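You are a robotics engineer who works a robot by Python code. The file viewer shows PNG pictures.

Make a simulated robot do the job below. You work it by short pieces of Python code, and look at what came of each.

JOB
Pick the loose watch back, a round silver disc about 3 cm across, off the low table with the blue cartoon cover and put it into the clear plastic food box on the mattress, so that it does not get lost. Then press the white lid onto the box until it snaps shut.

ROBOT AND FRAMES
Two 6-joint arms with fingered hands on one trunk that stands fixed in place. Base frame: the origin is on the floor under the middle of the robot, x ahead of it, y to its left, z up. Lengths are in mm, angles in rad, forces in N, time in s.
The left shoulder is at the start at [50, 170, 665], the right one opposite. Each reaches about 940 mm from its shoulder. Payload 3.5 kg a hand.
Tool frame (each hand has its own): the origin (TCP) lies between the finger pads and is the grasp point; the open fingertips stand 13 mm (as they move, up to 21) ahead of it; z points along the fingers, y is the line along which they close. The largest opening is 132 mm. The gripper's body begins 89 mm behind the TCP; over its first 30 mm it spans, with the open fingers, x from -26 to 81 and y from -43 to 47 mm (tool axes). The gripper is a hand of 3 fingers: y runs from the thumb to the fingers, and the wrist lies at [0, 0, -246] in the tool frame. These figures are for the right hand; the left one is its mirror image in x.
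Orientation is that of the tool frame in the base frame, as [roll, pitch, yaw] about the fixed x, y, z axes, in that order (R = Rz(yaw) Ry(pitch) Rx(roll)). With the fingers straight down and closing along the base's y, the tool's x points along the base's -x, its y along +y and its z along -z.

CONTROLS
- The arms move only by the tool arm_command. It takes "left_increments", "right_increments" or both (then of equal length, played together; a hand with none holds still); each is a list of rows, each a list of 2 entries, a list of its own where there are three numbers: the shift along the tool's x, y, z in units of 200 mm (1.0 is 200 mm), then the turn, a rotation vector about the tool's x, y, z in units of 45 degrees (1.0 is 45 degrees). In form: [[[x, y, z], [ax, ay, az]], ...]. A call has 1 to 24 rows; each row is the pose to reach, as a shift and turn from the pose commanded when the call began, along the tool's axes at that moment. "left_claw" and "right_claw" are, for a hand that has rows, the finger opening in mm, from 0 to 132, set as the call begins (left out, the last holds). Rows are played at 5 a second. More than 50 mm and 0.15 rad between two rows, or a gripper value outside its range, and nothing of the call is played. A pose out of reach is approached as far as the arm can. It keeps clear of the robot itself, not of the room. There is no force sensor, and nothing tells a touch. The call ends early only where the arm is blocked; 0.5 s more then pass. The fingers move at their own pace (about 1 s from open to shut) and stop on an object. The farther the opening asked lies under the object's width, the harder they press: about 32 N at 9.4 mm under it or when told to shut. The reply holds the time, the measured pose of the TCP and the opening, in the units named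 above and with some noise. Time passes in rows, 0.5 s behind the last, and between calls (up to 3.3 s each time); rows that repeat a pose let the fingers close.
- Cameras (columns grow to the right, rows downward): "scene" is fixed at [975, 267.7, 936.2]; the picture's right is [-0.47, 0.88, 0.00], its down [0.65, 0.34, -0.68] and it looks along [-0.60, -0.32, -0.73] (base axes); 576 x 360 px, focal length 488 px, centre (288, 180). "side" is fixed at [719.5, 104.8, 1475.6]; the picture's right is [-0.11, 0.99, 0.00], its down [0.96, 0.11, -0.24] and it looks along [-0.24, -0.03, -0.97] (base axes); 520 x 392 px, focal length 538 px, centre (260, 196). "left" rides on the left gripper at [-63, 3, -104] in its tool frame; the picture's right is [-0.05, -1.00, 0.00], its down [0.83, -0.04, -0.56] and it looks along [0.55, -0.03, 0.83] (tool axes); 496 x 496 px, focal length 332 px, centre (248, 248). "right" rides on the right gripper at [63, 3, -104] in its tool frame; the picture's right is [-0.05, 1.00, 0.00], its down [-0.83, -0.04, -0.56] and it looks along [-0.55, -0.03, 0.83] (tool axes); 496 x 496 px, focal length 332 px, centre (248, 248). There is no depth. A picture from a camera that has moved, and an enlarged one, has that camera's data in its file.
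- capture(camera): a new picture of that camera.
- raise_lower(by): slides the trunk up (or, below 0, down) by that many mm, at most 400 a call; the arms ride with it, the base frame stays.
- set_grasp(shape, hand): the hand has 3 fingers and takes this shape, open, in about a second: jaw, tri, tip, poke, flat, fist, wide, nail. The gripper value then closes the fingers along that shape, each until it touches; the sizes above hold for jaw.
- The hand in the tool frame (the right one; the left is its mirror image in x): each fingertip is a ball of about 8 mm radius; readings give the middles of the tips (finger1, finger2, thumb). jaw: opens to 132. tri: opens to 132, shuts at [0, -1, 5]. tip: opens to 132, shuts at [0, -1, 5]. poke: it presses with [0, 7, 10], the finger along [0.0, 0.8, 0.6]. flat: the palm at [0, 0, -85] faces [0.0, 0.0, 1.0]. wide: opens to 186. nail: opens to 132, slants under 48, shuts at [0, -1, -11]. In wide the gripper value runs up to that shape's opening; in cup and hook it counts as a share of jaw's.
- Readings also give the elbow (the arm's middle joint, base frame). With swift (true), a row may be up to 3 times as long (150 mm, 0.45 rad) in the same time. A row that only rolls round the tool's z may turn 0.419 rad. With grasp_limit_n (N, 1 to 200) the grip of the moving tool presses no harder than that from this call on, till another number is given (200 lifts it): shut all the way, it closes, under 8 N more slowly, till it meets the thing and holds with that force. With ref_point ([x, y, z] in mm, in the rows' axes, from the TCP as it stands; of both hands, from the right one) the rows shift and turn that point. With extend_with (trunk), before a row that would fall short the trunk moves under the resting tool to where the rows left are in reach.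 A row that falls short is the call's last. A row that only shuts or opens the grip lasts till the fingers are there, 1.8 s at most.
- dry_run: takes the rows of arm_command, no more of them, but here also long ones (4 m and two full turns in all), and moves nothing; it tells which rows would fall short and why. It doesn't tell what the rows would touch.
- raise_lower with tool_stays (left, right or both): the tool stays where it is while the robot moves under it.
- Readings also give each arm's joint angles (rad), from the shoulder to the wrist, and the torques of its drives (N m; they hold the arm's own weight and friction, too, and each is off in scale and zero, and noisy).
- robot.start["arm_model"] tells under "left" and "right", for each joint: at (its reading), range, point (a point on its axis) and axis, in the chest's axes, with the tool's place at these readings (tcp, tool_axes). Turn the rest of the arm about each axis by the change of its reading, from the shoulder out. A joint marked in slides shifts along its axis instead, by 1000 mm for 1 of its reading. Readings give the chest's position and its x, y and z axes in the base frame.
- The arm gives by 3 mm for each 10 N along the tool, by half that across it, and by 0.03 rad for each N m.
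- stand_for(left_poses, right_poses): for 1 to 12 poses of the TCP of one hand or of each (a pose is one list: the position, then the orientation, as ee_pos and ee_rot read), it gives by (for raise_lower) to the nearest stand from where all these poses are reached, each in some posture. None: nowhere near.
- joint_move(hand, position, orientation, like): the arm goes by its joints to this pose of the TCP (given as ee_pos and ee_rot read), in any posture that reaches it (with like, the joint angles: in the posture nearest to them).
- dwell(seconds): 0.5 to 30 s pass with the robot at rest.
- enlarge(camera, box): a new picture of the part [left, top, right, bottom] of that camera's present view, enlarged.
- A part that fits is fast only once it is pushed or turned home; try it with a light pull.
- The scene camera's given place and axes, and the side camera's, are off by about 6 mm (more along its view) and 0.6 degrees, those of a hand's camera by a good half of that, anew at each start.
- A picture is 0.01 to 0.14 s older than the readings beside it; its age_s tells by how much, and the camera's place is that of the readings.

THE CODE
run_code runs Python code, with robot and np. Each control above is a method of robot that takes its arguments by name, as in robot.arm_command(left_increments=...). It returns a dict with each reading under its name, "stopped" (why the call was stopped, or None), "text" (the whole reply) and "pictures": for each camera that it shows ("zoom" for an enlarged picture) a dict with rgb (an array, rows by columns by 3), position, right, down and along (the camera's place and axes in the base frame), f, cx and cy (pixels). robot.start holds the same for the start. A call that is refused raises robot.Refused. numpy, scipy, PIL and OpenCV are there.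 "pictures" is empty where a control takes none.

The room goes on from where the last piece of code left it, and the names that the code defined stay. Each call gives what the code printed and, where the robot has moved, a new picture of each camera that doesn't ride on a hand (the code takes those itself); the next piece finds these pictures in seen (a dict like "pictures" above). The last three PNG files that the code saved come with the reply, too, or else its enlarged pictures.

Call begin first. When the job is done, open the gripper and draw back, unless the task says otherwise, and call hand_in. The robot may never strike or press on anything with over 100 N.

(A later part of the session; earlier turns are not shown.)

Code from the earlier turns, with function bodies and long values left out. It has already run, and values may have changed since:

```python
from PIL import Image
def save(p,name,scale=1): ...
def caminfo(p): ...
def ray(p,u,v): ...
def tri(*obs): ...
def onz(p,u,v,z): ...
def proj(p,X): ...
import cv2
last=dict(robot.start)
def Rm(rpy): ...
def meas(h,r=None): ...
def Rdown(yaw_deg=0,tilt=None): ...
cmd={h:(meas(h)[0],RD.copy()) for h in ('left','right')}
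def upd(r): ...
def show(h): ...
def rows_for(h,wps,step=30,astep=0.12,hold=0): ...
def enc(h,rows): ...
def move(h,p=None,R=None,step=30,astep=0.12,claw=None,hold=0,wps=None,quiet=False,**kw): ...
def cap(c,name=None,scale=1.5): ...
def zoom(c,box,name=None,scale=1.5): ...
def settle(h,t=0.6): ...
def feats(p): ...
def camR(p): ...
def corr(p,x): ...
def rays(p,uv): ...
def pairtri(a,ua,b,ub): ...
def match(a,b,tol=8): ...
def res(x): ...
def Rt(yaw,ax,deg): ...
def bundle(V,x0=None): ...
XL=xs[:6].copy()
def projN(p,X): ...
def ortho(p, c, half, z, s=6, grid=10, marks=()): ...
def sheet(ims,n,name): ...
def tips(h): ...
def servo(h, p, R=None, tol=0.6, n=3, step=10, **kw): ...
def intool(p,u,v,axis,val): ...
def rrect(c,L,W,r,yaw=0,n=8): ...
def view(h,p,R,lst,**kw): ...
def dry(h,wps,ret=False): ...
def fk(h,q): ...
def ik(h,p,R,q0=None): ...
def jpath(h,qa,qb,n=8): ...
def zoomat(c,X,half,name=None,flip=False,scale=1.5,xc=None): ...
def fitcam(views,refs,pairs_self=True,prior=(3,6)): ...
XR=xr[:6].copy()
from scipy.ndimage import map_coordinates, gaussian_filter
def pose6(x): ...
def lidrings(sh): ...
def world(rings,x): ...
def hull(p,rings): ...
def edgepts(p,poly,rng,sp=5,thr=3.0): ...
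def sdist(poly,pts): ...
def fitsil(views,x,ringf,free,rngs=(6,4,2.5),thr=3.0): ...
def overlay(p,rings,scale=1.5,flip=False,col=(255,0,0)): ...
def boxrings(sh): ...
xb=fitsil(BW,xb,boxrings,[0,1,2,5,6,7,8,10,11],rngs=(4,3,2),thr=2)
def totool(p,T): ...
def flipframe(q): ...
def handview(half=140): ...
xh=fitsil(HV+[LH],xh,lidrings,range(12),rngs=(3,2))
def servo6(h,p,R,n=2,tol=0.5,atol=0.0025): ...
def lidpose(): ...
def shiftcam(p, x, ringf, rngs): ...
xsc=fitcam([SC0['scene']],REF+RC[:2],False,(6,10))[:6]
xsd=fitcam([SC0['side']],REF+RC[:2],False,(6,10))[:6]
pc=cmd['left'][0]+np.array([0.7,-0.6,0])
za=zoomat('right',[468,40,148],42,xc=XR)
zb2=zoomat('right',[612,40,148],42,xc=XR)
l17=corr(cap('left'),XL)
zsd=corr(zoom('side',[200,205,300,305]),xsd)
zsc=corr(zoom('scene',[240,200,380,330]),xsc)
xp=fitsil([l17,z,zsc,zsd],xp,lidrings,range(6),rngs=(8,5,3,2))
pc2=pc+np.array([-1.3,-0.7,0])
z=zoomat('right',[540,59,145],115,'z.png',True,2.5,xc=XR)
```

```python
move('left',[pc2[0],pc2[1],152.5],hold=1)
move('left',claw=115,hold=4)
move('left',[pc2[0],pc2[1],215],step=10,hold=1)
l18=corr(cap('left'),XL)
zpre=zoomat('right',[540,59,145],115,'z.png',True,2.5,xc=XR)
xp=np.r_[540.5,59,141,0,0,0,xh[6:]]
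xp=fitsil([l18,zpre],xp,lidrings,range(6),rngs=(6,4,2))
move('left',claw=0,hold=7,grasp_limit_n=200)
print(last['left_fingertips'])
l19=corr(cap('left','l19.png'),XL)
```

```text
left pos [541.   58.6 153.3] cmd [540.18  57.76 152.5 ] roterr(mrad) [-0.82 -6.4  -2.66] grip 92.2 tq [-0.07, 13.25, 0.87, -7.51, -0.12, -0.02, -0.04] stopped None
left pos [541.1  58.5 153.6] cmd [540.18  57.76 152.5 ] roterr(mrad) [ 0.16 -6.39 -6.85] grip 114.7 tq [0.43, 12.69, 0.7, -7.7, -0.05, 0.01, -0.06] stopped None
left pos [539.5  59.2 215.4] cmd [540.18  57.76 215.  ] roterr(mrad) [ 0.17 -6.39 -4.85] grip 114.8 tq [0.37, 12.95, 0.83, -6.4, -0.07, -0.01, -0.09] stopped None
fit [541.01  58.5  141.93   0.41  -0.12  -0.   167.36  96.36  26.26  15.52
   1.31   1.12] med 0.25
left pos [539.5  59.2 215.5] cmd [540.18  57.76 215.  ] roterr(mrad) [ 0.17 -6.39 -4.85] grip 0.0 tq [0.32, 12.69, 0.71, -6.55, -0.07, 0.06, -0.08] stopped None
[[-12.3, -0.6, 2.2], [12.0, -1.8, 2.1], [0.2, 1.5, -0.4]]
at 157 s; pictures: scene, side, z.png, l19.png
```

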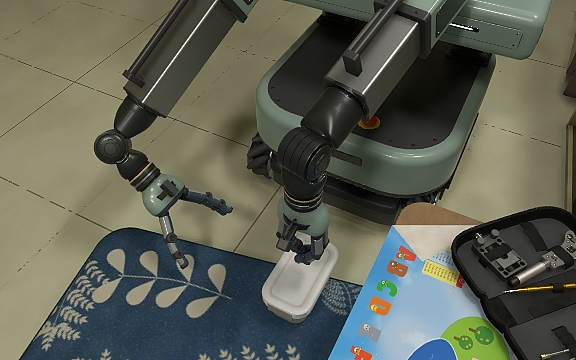

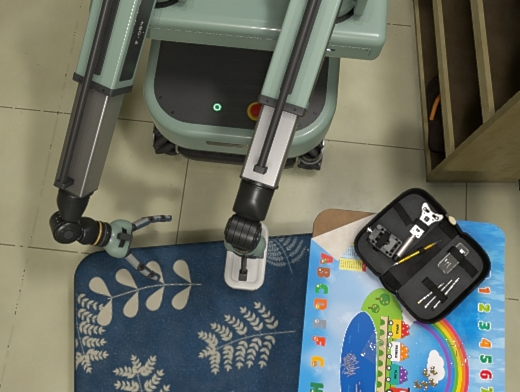

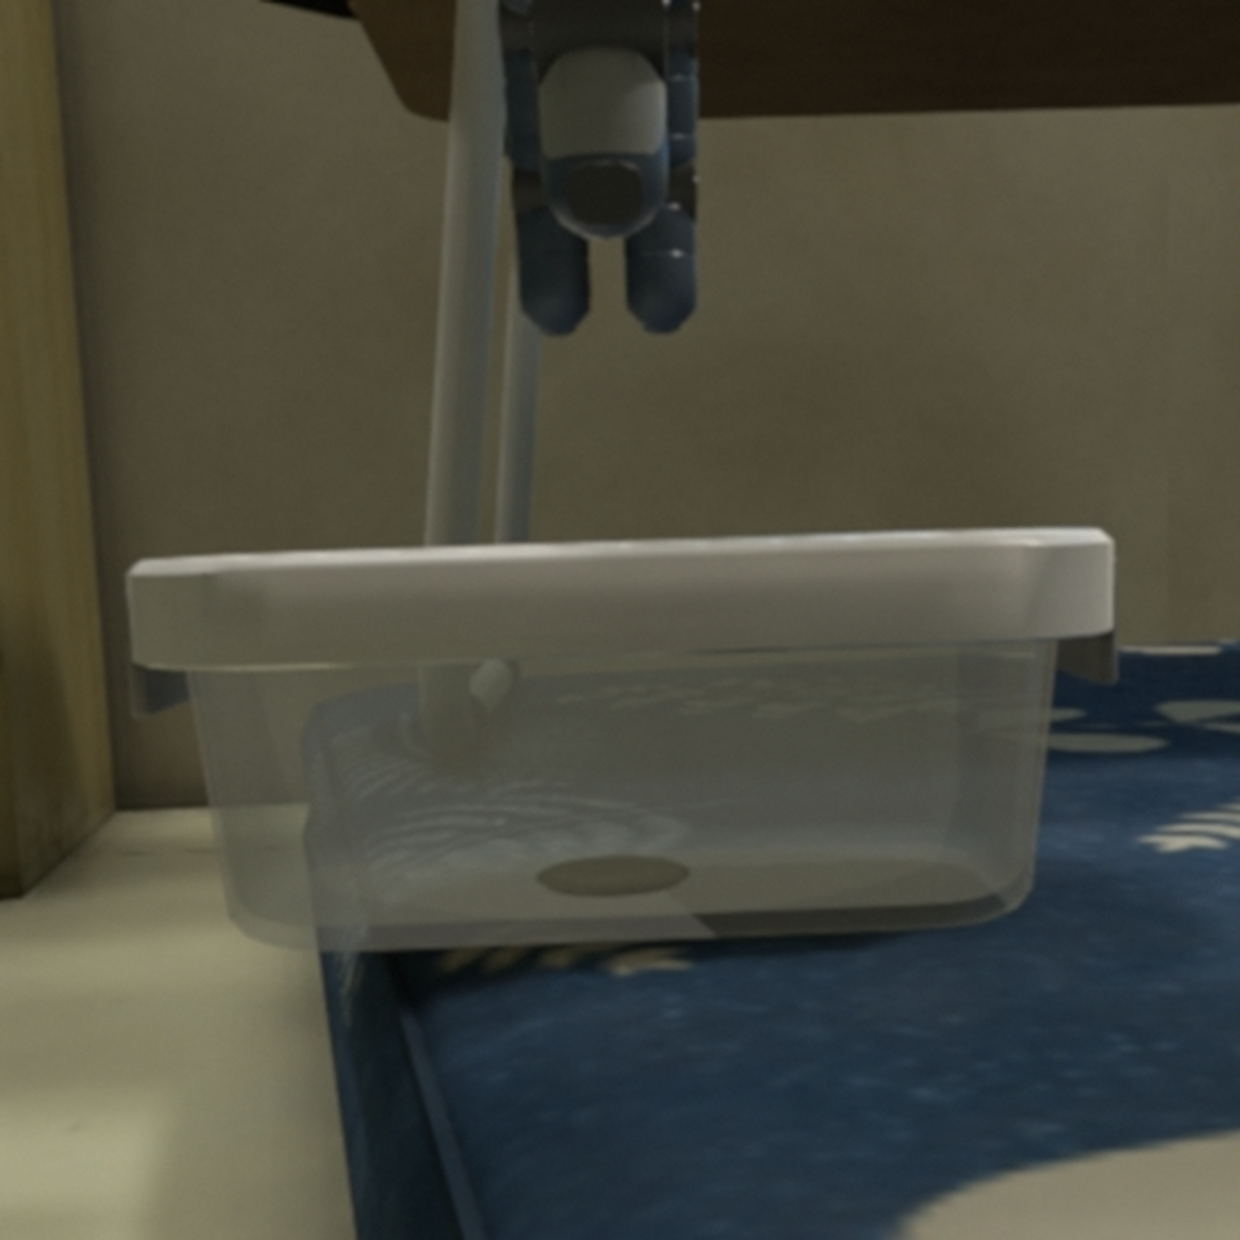

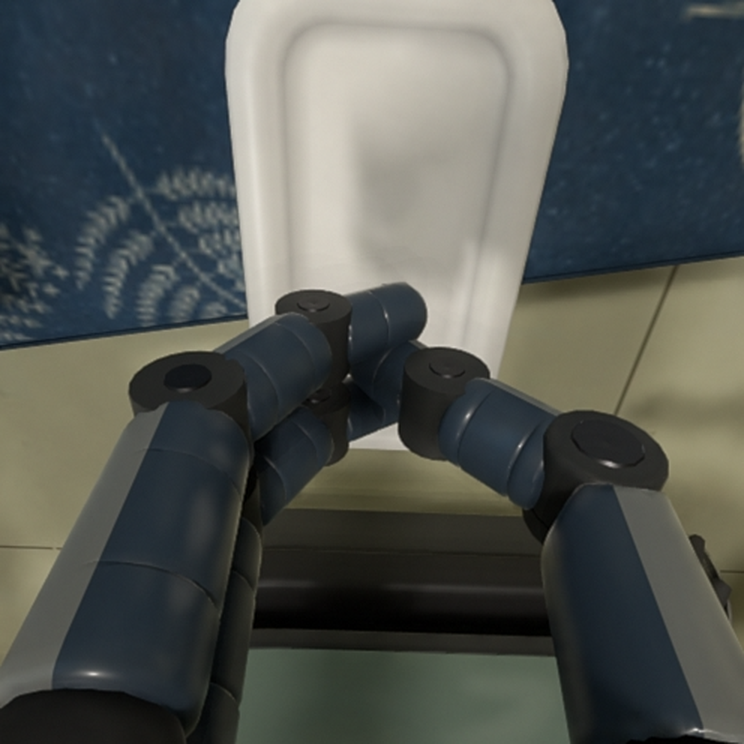

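```python
move('left',[541.5,57.5,176],claw=8,step=10,hold=2)
print(last['left_fingertips'])
BOX=[int(zpre['cx']),0]
p=cap('right');u,v=proj(corr(p,XR),[540,59,145]);ZB=[int(u-115),int(v-115),int(u+115),int(v+115)]
def lidh():
    z=zoom('right',ZB);g=np.asarray(z['rgb']).astype(float).mean(2)[::-1,::-1]
    out=[]
    for c0,c1,r0_,r1 in ((100,140,212,240),(360,400,204,232),(340,390,362,385)):
        pr=gaussian_filter(g[r0_:r1,c0:c1].mean(1),0.8);d=np.diff(pr);k=int(np.argmax(d if r0_<300 else np.abs(d)));k=min(max(k,1),len(d)-2)
        a,b,c_=np.abs(d[k-1:k+2]);out.append((r0_+k+0.5*(a-c_)/(a-2*b+c_+1e-9))/2.4)
    return np.array(out),z
h0,_=lidh();print(h0)
t0=last['left_joint torques'][1]
for zc in (171,168,165,162,159,156,153):
    move('left',[541.5,57.5,zc],step=1.5,hold=1,quiet=True)
    h,zz=lidh();F=(12.3-last['left_joint torques'][1])/0.503
    print(zc,meas('left')[0],'F~',round(F,1),'lid drop',h-h0,last['left_fingertips'],last['stopped'])
    if F>35: break
Image.fromarray(np.asarray(zz['rgb'])[::-1,::-1].astype(np.uint8)).resize((1240,1240),Image.LANCZOS).save('z.png')
```

```text
left pos [542.6  58.5 177.2] cmd [541.5  57.5 176. ] roterr(mrad) [ 0.16 -5.39 -6.85] grip 7.3 tq [0.48, 12.26, 0.72, -7.07, -0.05, 0.09, -0.1] stopped None
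[[-11.8, 12.0, 5.2], [11.8, 12.7, 5.4], [0.7, -12.5, 4.1]]
[ 91.49  87.91 154.57]
171 [542.1  58.2 171. ] F~ 0.1 lid drop [0.04 0.04 0.04] [[-11.8, 12.0, 5.2], [11.8, 12.7, 5.4], [0.7, -12.5, 4.1]] None
168 [540.9  58.6 168.7] F~ 0.2 lid drop [0.03 0.02 0.01] [[-11.8, 12.0, 5.2], [11.8, 12.7, 5.4], [0.7, -12.5, 4.1]] None
165 [541.9  59.1 168. ] F~ 5.2 lid drop [ 0.17  0.21 -3.81] [[-11.8, 12.0, 5.2], [11.8, 12.7, 5.4], [0.7, -12.5, 4.1]] None
162 [541.9  59.3 167.8] F~ 11.7 lid drop [ 0.23  0.33 -3.66] [[-11.8, 12.0, 5.2], [11.8, 12.7, 5.4], [0.7, -12.5, 4.1]] None
159 [542.   59.3 168. ] F~ 18.3 lid drop [ 0.3   0.41 -3.55] [[-11.8, 12.0, 5.2], [11.8, 12.7, 5.4], [0.7, -12.5, 4.1]] None
156 [542.   59.3 167.9] F~ 24.5 lid drop [ 0.55  0.73 -3.34] [[-11.8, 12.0, 5.2], [11.8, 12.7, 5.4], [0.7, -12.5, 4.1]] None
153 [542.1  59.1 167.7] F~ 29.4 lid drop [ 0.68  0.9  -3.19] [[-11.8, 12.0, 5.2], [11.8, 12.7, 5.4], [0.7, -12.5, 4.1]] None
at 167 s; pictures: scene, side, z.png
```

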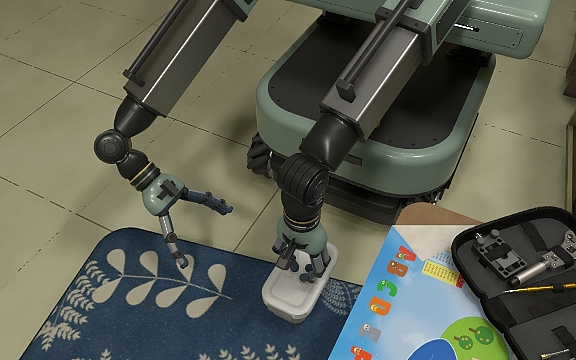

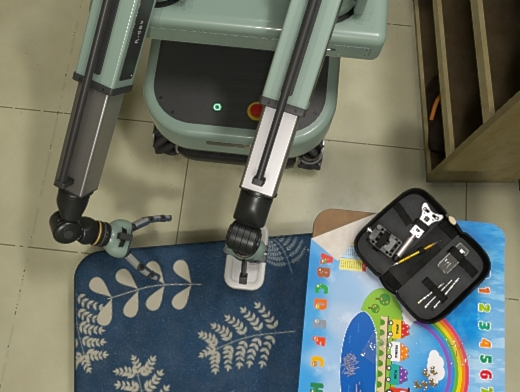

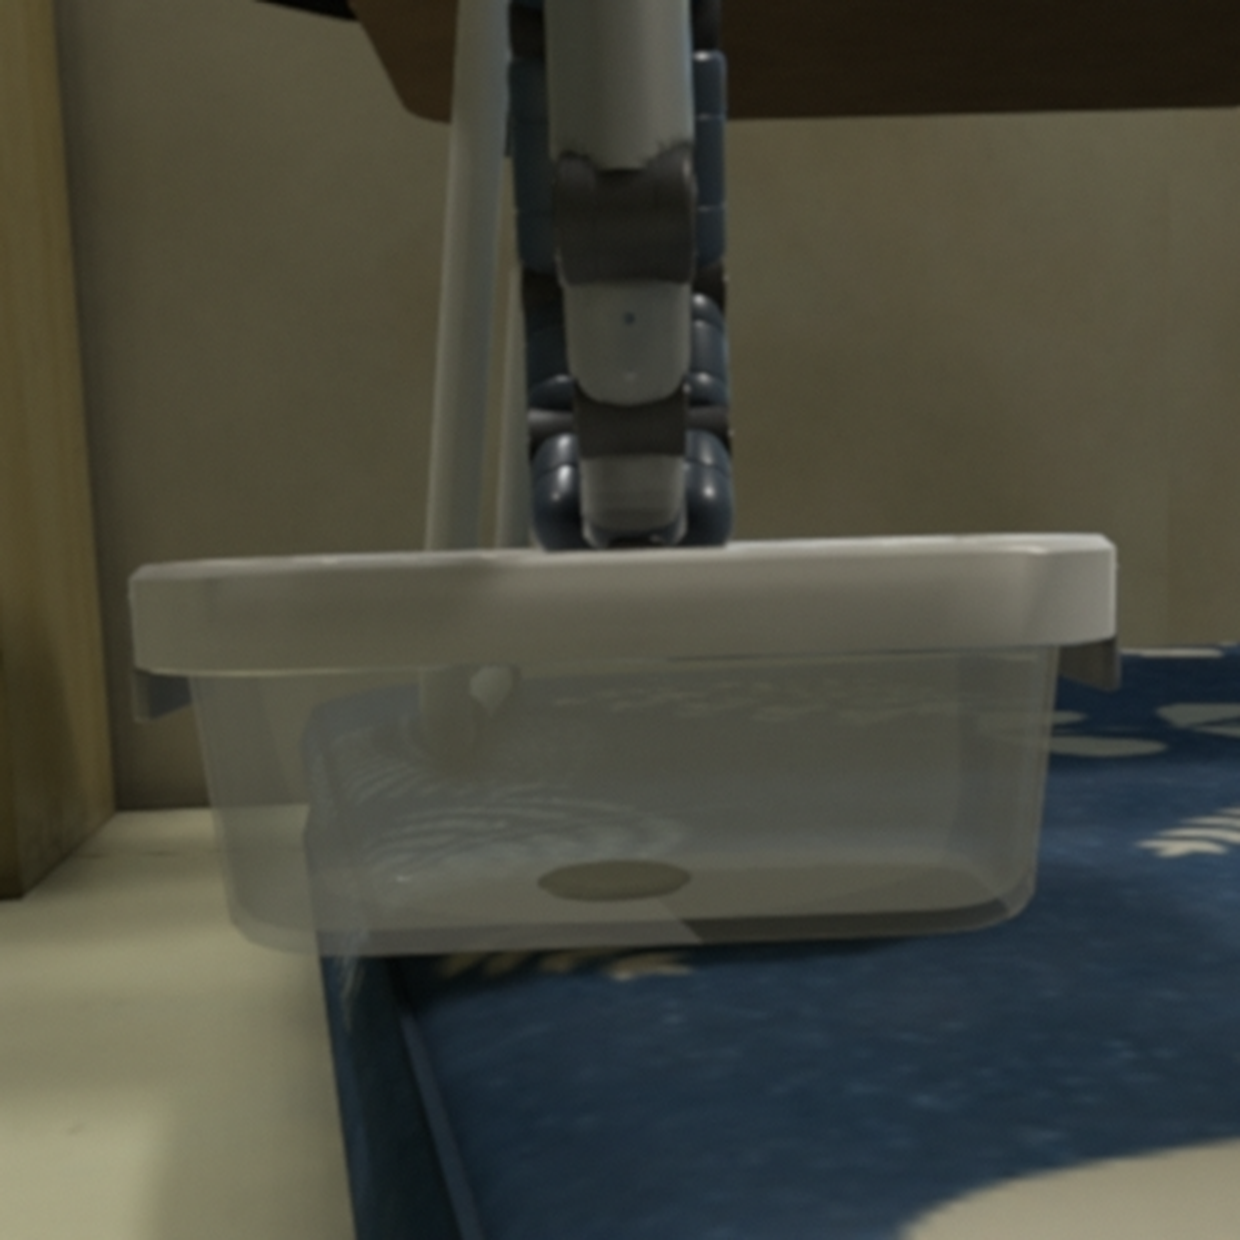

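```python
for zc in (151,149,147):
    move('left',[541.5,57.5,zc],step=1,hold=2,quiet=True)
    h,zz=lidh();F=(12.3-last['left_joint torques'][1])/0.503
    print(zc,meas('left')[0],'F~',round(F,1),'lid drop',h-h0,last['left_joint torques'],last['left_fingertips'],last['stopped'])
    if F>48 or last['stopped'] or (h-h0)[0]>2.2: break
Image.fromarray(np.asarray(zz['rgb'])[::-1,::-1].astype(np.uint8)).resize((1240,1240),Image.LANCZOS).save('z.png')
```

```text
151 [542.1  59.2 167.6] F~ 33.7 lid drop [ 0.79  1.03 -3.07] [0.37, -4.64, 0.65, 7.45, -0.13, 0.94, -0.05] [[-11.8, 12.0, 5.2], [11.8, 12.7, 5.4], [0.7, -12.5, 4.1]] None
149 [542.1  59.1 167.9] F~ 38.7 lid drop [ 0.94  1.2  -2.9 ] [0.46, -7.17, 0.82, 9.78, -0.21, 1.07, -0.01] [[-11.8, 12.0, 5.2], [11.8, 12.7, 5.4], [0.7, -12.5, 4.1]] None
147 [542.2  59.3 167.7] F~ 41.7 lid drop [ 1.11  1.41 -2.64] [0.18, -8.66, 0.66, 10.84, -0.07, 1.18, -0.04] [[-11.8, 12.0, 5.2], [11.8, 12.7, 5.4], [0.7, -12.5, 4.1]] None
at 170 s; pictures: scene, side, z.png
```

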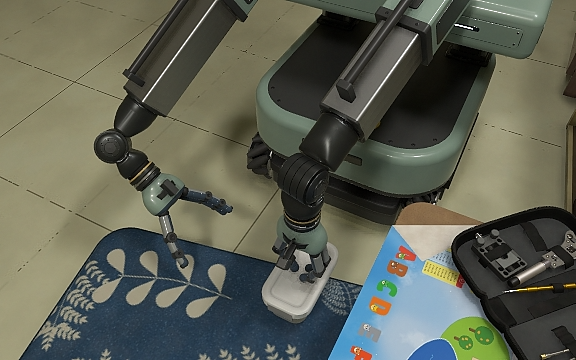

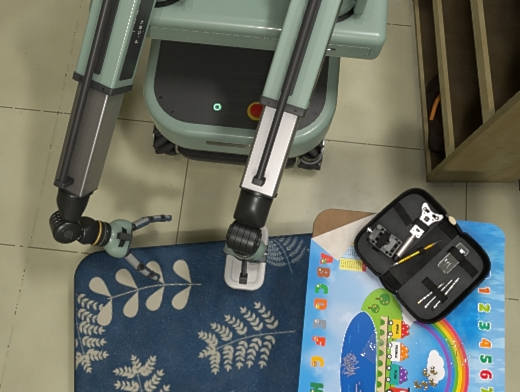

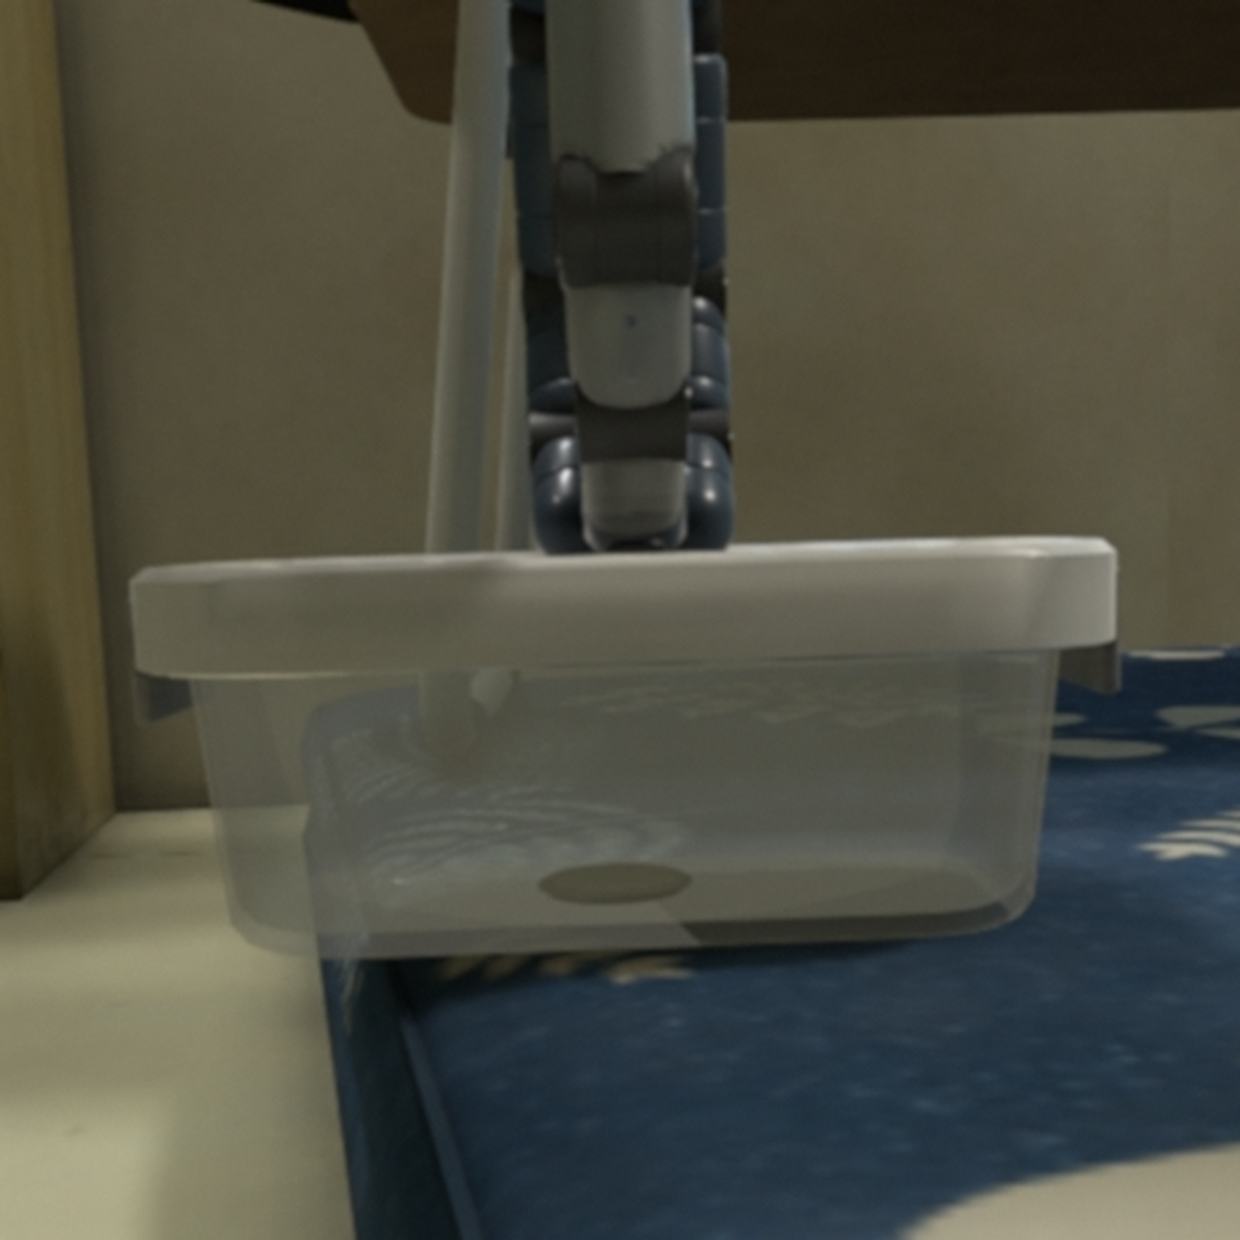

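```python
move('left',[541.5,57.5,172],step=3,hold=1)
move('left',[540.5,57.5,195],step=10,hold=1)
h,zpost=lidh();print('lid drop after release',h-h0)
move('left',claw=115,hold=6)
move('left',[540.2,57.5,156],step=8,hold=2)
move('left',claw=103,hold=2,grasp_limit_n=10,quiet=True)
move('left',claw=80,hold=6,grasp_limit_n=10)
print(last['left_fingertips'])
h,za=lidh();print('gripped',h-h0)
move('left',[540.2,57.5,161],step=1.5,hold=2)
h,zb3=lidh();print('pulled',h-h0)
sheet([cv2.resize(np.asarray(q['rgb'])[::-1,::-1][150:420].astype(np.uint8),None,fx=2.4,fy=2.4,interpolation=cv2.INTER_CUBIC) for q in (za,zb3)],1,'m.png')
```

```text
left pos [541.4  58.7 171.4] cmd [541.5  57.5 172. ] roterr(mrad) [ 1.17 -4.39 -4.84] grip 9.7 tq [0.19, 13.04, 0.85, -7.4, -0.07, -0.01, -0.07] stopped None
left pos [539.   60.9 196.2] cmd [540.5  57.5 195. ] roterr(mrad) [ 1.17 -4.39 -2.66] grip 8.6 tq [-0.18, 12.97, 0.62, -6.83, -0.07, 0.0, -0.06] stopped None
lid drop after release [ 0.24  0.27 -3.68]
left pos [539.   60.7 196. ] cmd [540.5  57.5 195. ] roterr(mrad) [ 1.17 -4.39 -4.84] grip 112.0 tq [0.32, 12.6, 0.81, -6.54, -0.06, 0.06, -0.08] stopped None
left pos [540.3  58.3 157.8] cmd [540.2  57.5 156. ] roterr(mrad) [ 1.17 -4.39 -4.84] grip 112.0 tq [0.35, 12.03, 0.72, -7.31, -0.07, 0.07, -0.11] stopped None
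left pos [540.5  58.7 157.6] cmd [540.2  57.5 156. ] roterr(mrad) [-0.83 -4.4  -4.85] grip 91.5 tq [0.13, 12.41, 0.75, -7.43, -0.01, 0.06, -0.05] stopped None
[[-11.8, 52.6, 5.2], [11.8, 53.2, 5.3], [0.4, -56.2, 4.2]]
gripped [-0.05  0.02 -2.24]
left pos [541.3  59.2 161.3] cmd [540.2  57.5 161. ] roterr(mrad) [ 1.17 -4.39 -2.66] grip 91.6 tq [0.24, 13.56, 0.82, -8.1, -0.06, 0.01, -0.06] stopped None
pulled [-2.8  -2.76 -2.76]
at 183 s; pictures: scene, side, m.png
```

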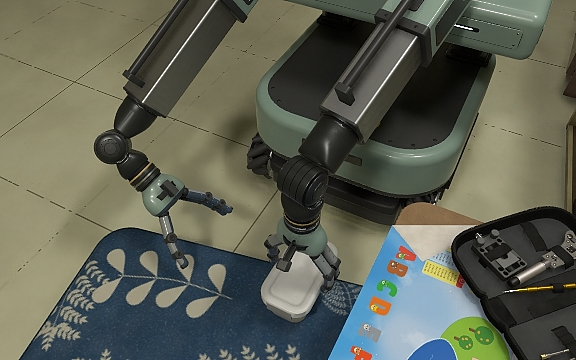

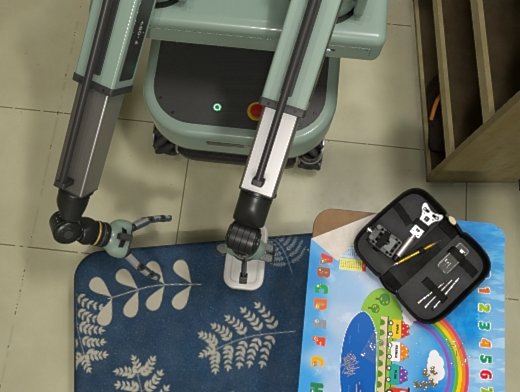

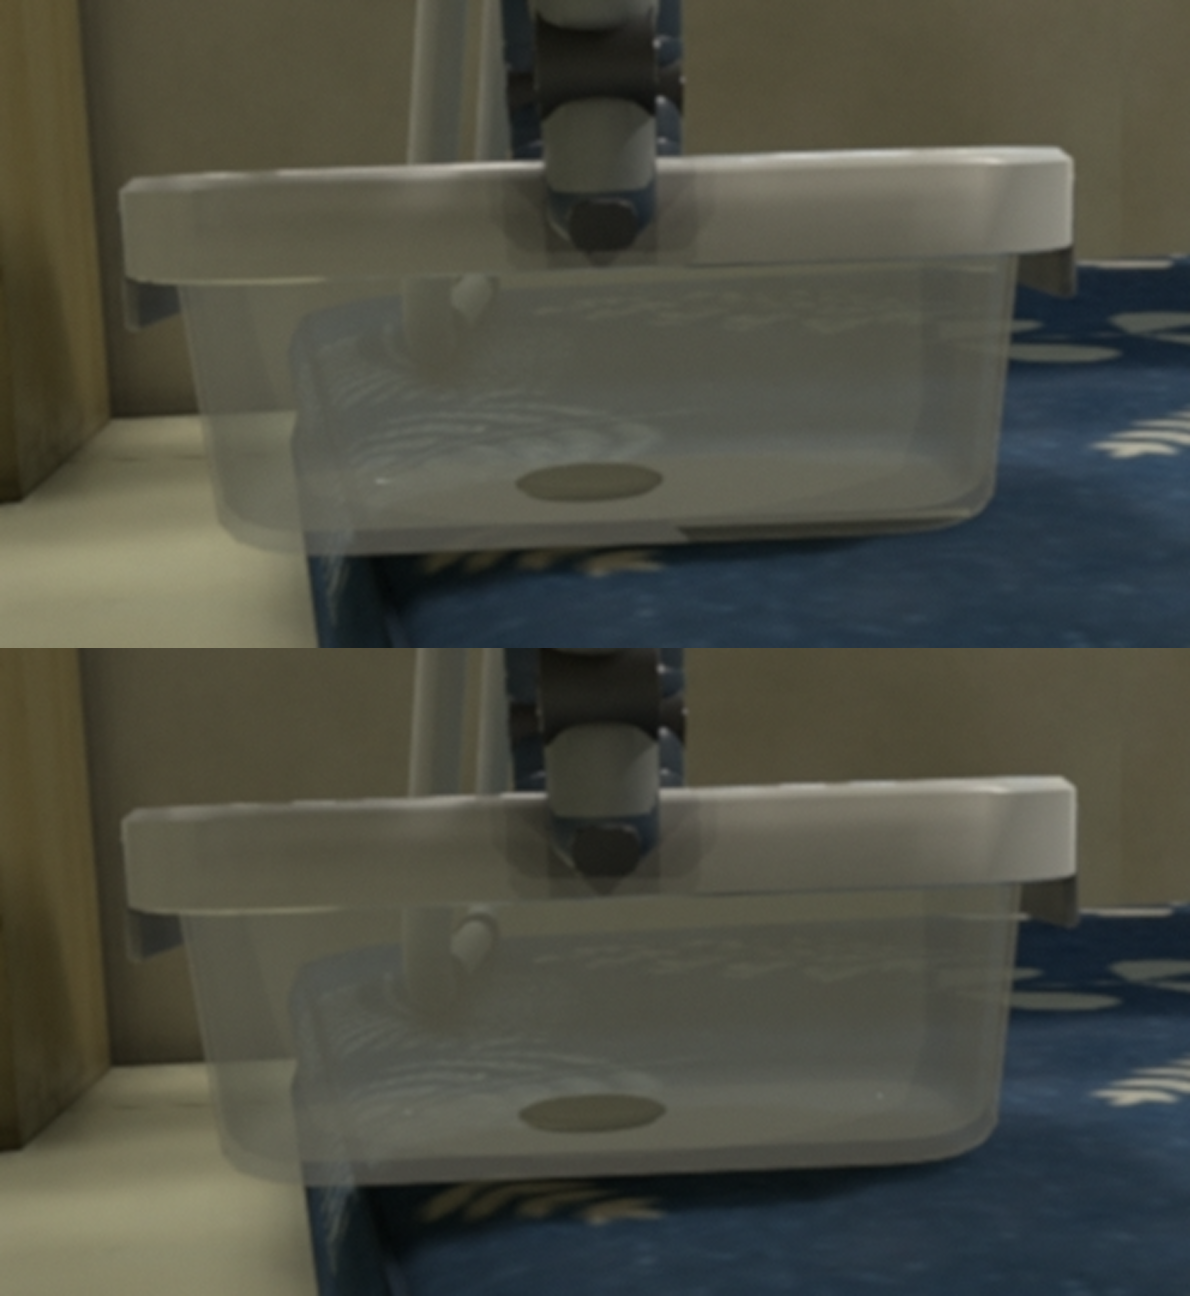

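```python
move('left',[540.4,57.8,155.5],step=1.5,hold=2)
move('left',claw=118,hold=5)
move('left',[540.4,57.8,260],step=12,hold=1)
h,zf=lidh();print('final',h-h0)
l20=corr(cap('left'),XL)
zf2=zoomat('right',[540,59,145],115,'z.png',True,2.0,xc=XR)
xf=fitsil([l20,zf2],xp,lidrings,range(6),rngs=(6,4,2))
move('left',[520,60,480],claw=132,step=25,hold=1)
move('right',[540,-260,330],step=20,hold=1)
zoom('scene',[220,195,460,345],'z2.png',2)
```

```text
left pos [541.1  58.6 157.2] cmd [540.4  57.8 155.5] roterr(mrad) [-0.83 -4.4  -4.85] grip 91.5 tq [0.1, 11.38, 0.8, -7.07, 0.01, 0.07, -0.07] stopped None
left pos [539.8  59.3 155.5] cmd [540.4  57.8 155.5] roterr(mrad) [ 1.17 -4.39 -2.66] grip 119.5 tq [0.31, 12.63, 0.88, -7.33, -0.05, 0.01, -0.07] stopped None
left pos [539.7  59.2 260.9] cmd [540.4  57.8 260. ] roterr(mrad) [ 1.17 -4.39 -2.66] grip 119.5 tq [0.2, 13.0, 0.69, -4.8, -0.05, -0.02, -0.06] stopped None
final [ 0.09  0.05 -3.61]
fit [540.81  57.88 141.45   0.26   0.02  -0.07 167.36  96.36  26.26  15.52
   1.31   1.12] med 0.18
left pos [519.7  59.  481.5] cmd [520.  60. 480.] roterr(mrad) [ 1.17 -4.39 -4.84] grip 131.9 tq [0.46, 12.34, 0.62, 1.94, -0.06, -0.05, -0.08] stopped None
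right pos [ 539.6 -261.7  329.6] cmd [ 540. -260.  330.] roterr(mrad) [-1.76 -1.73 -7.13] grip 131.6 tq [0.57, 14.28, -0.6, -5.73, 0.77, -0.4, 0.0] stopped None
at 194 s; pictures: scene, side, z.png, z2.png
```

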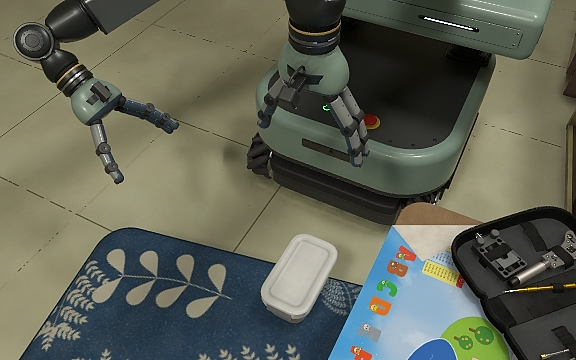

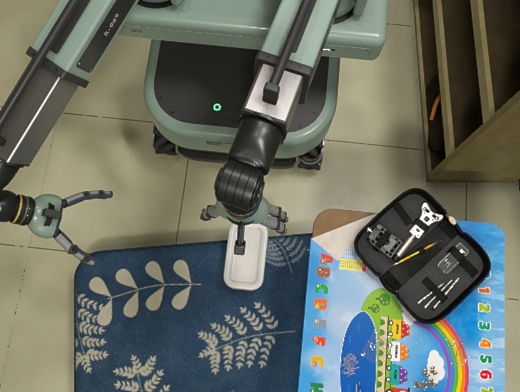

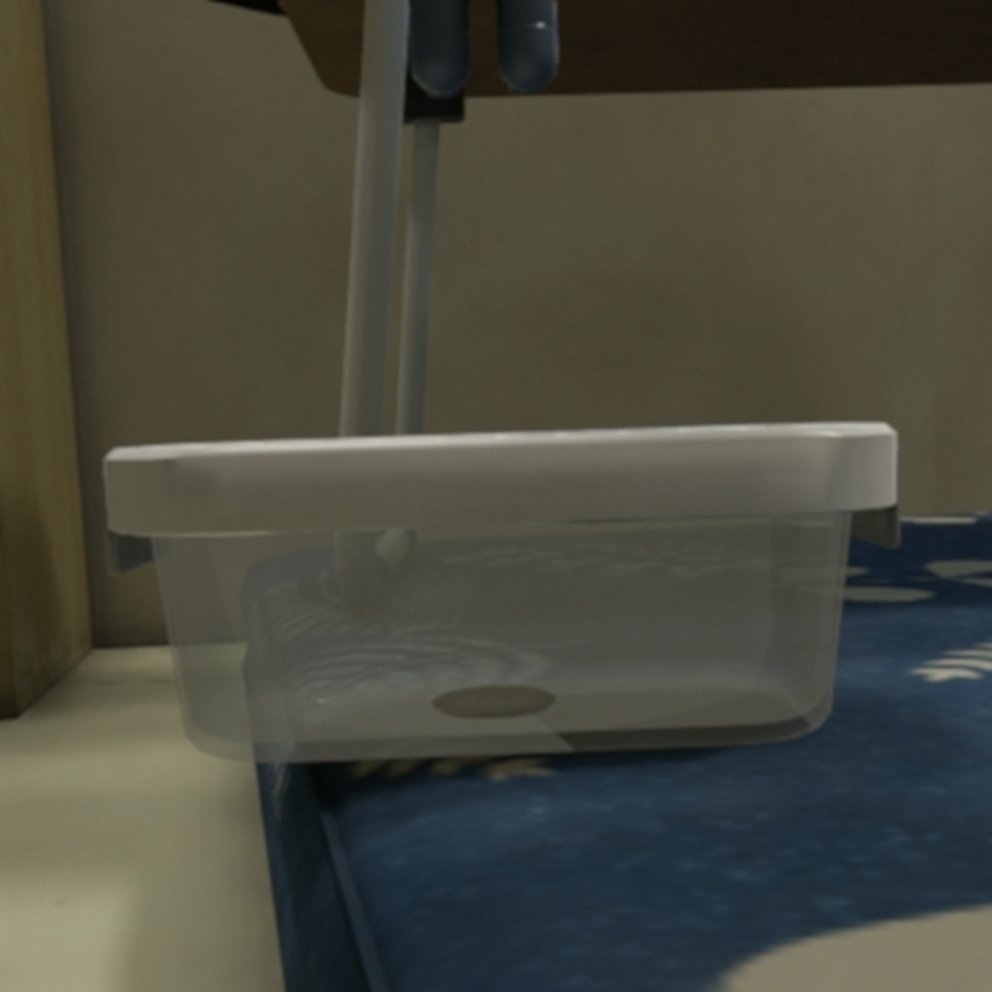

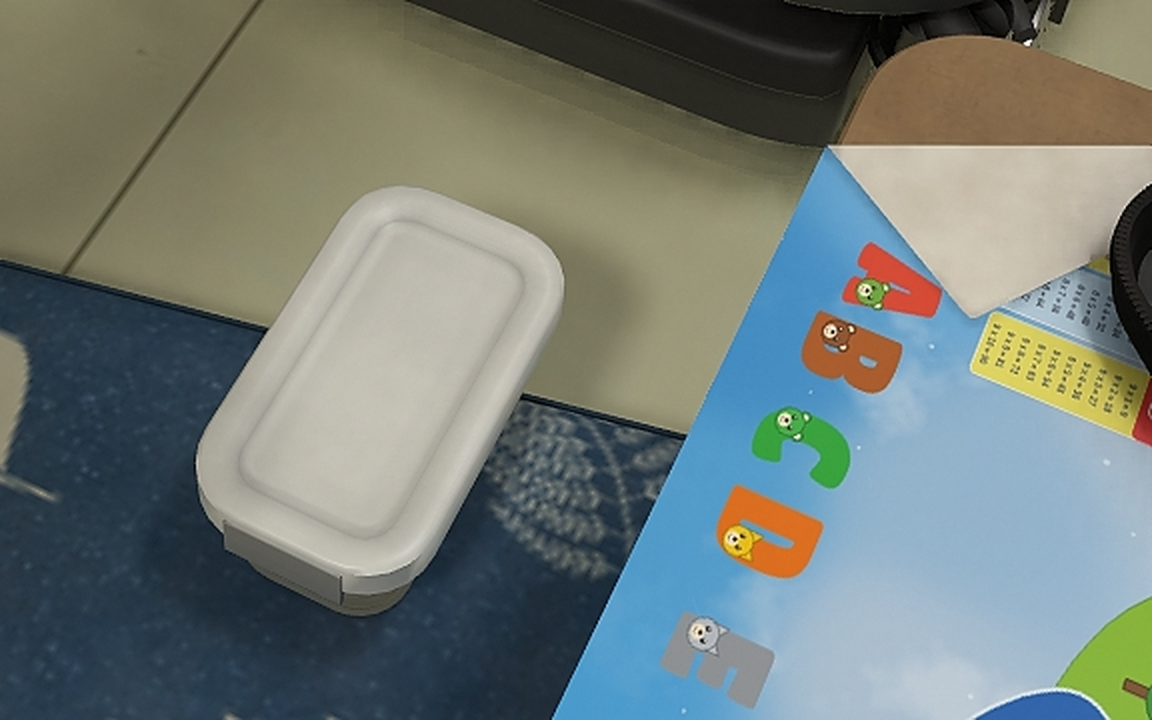

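Request:
hand_in()

```text
Handed in.
```

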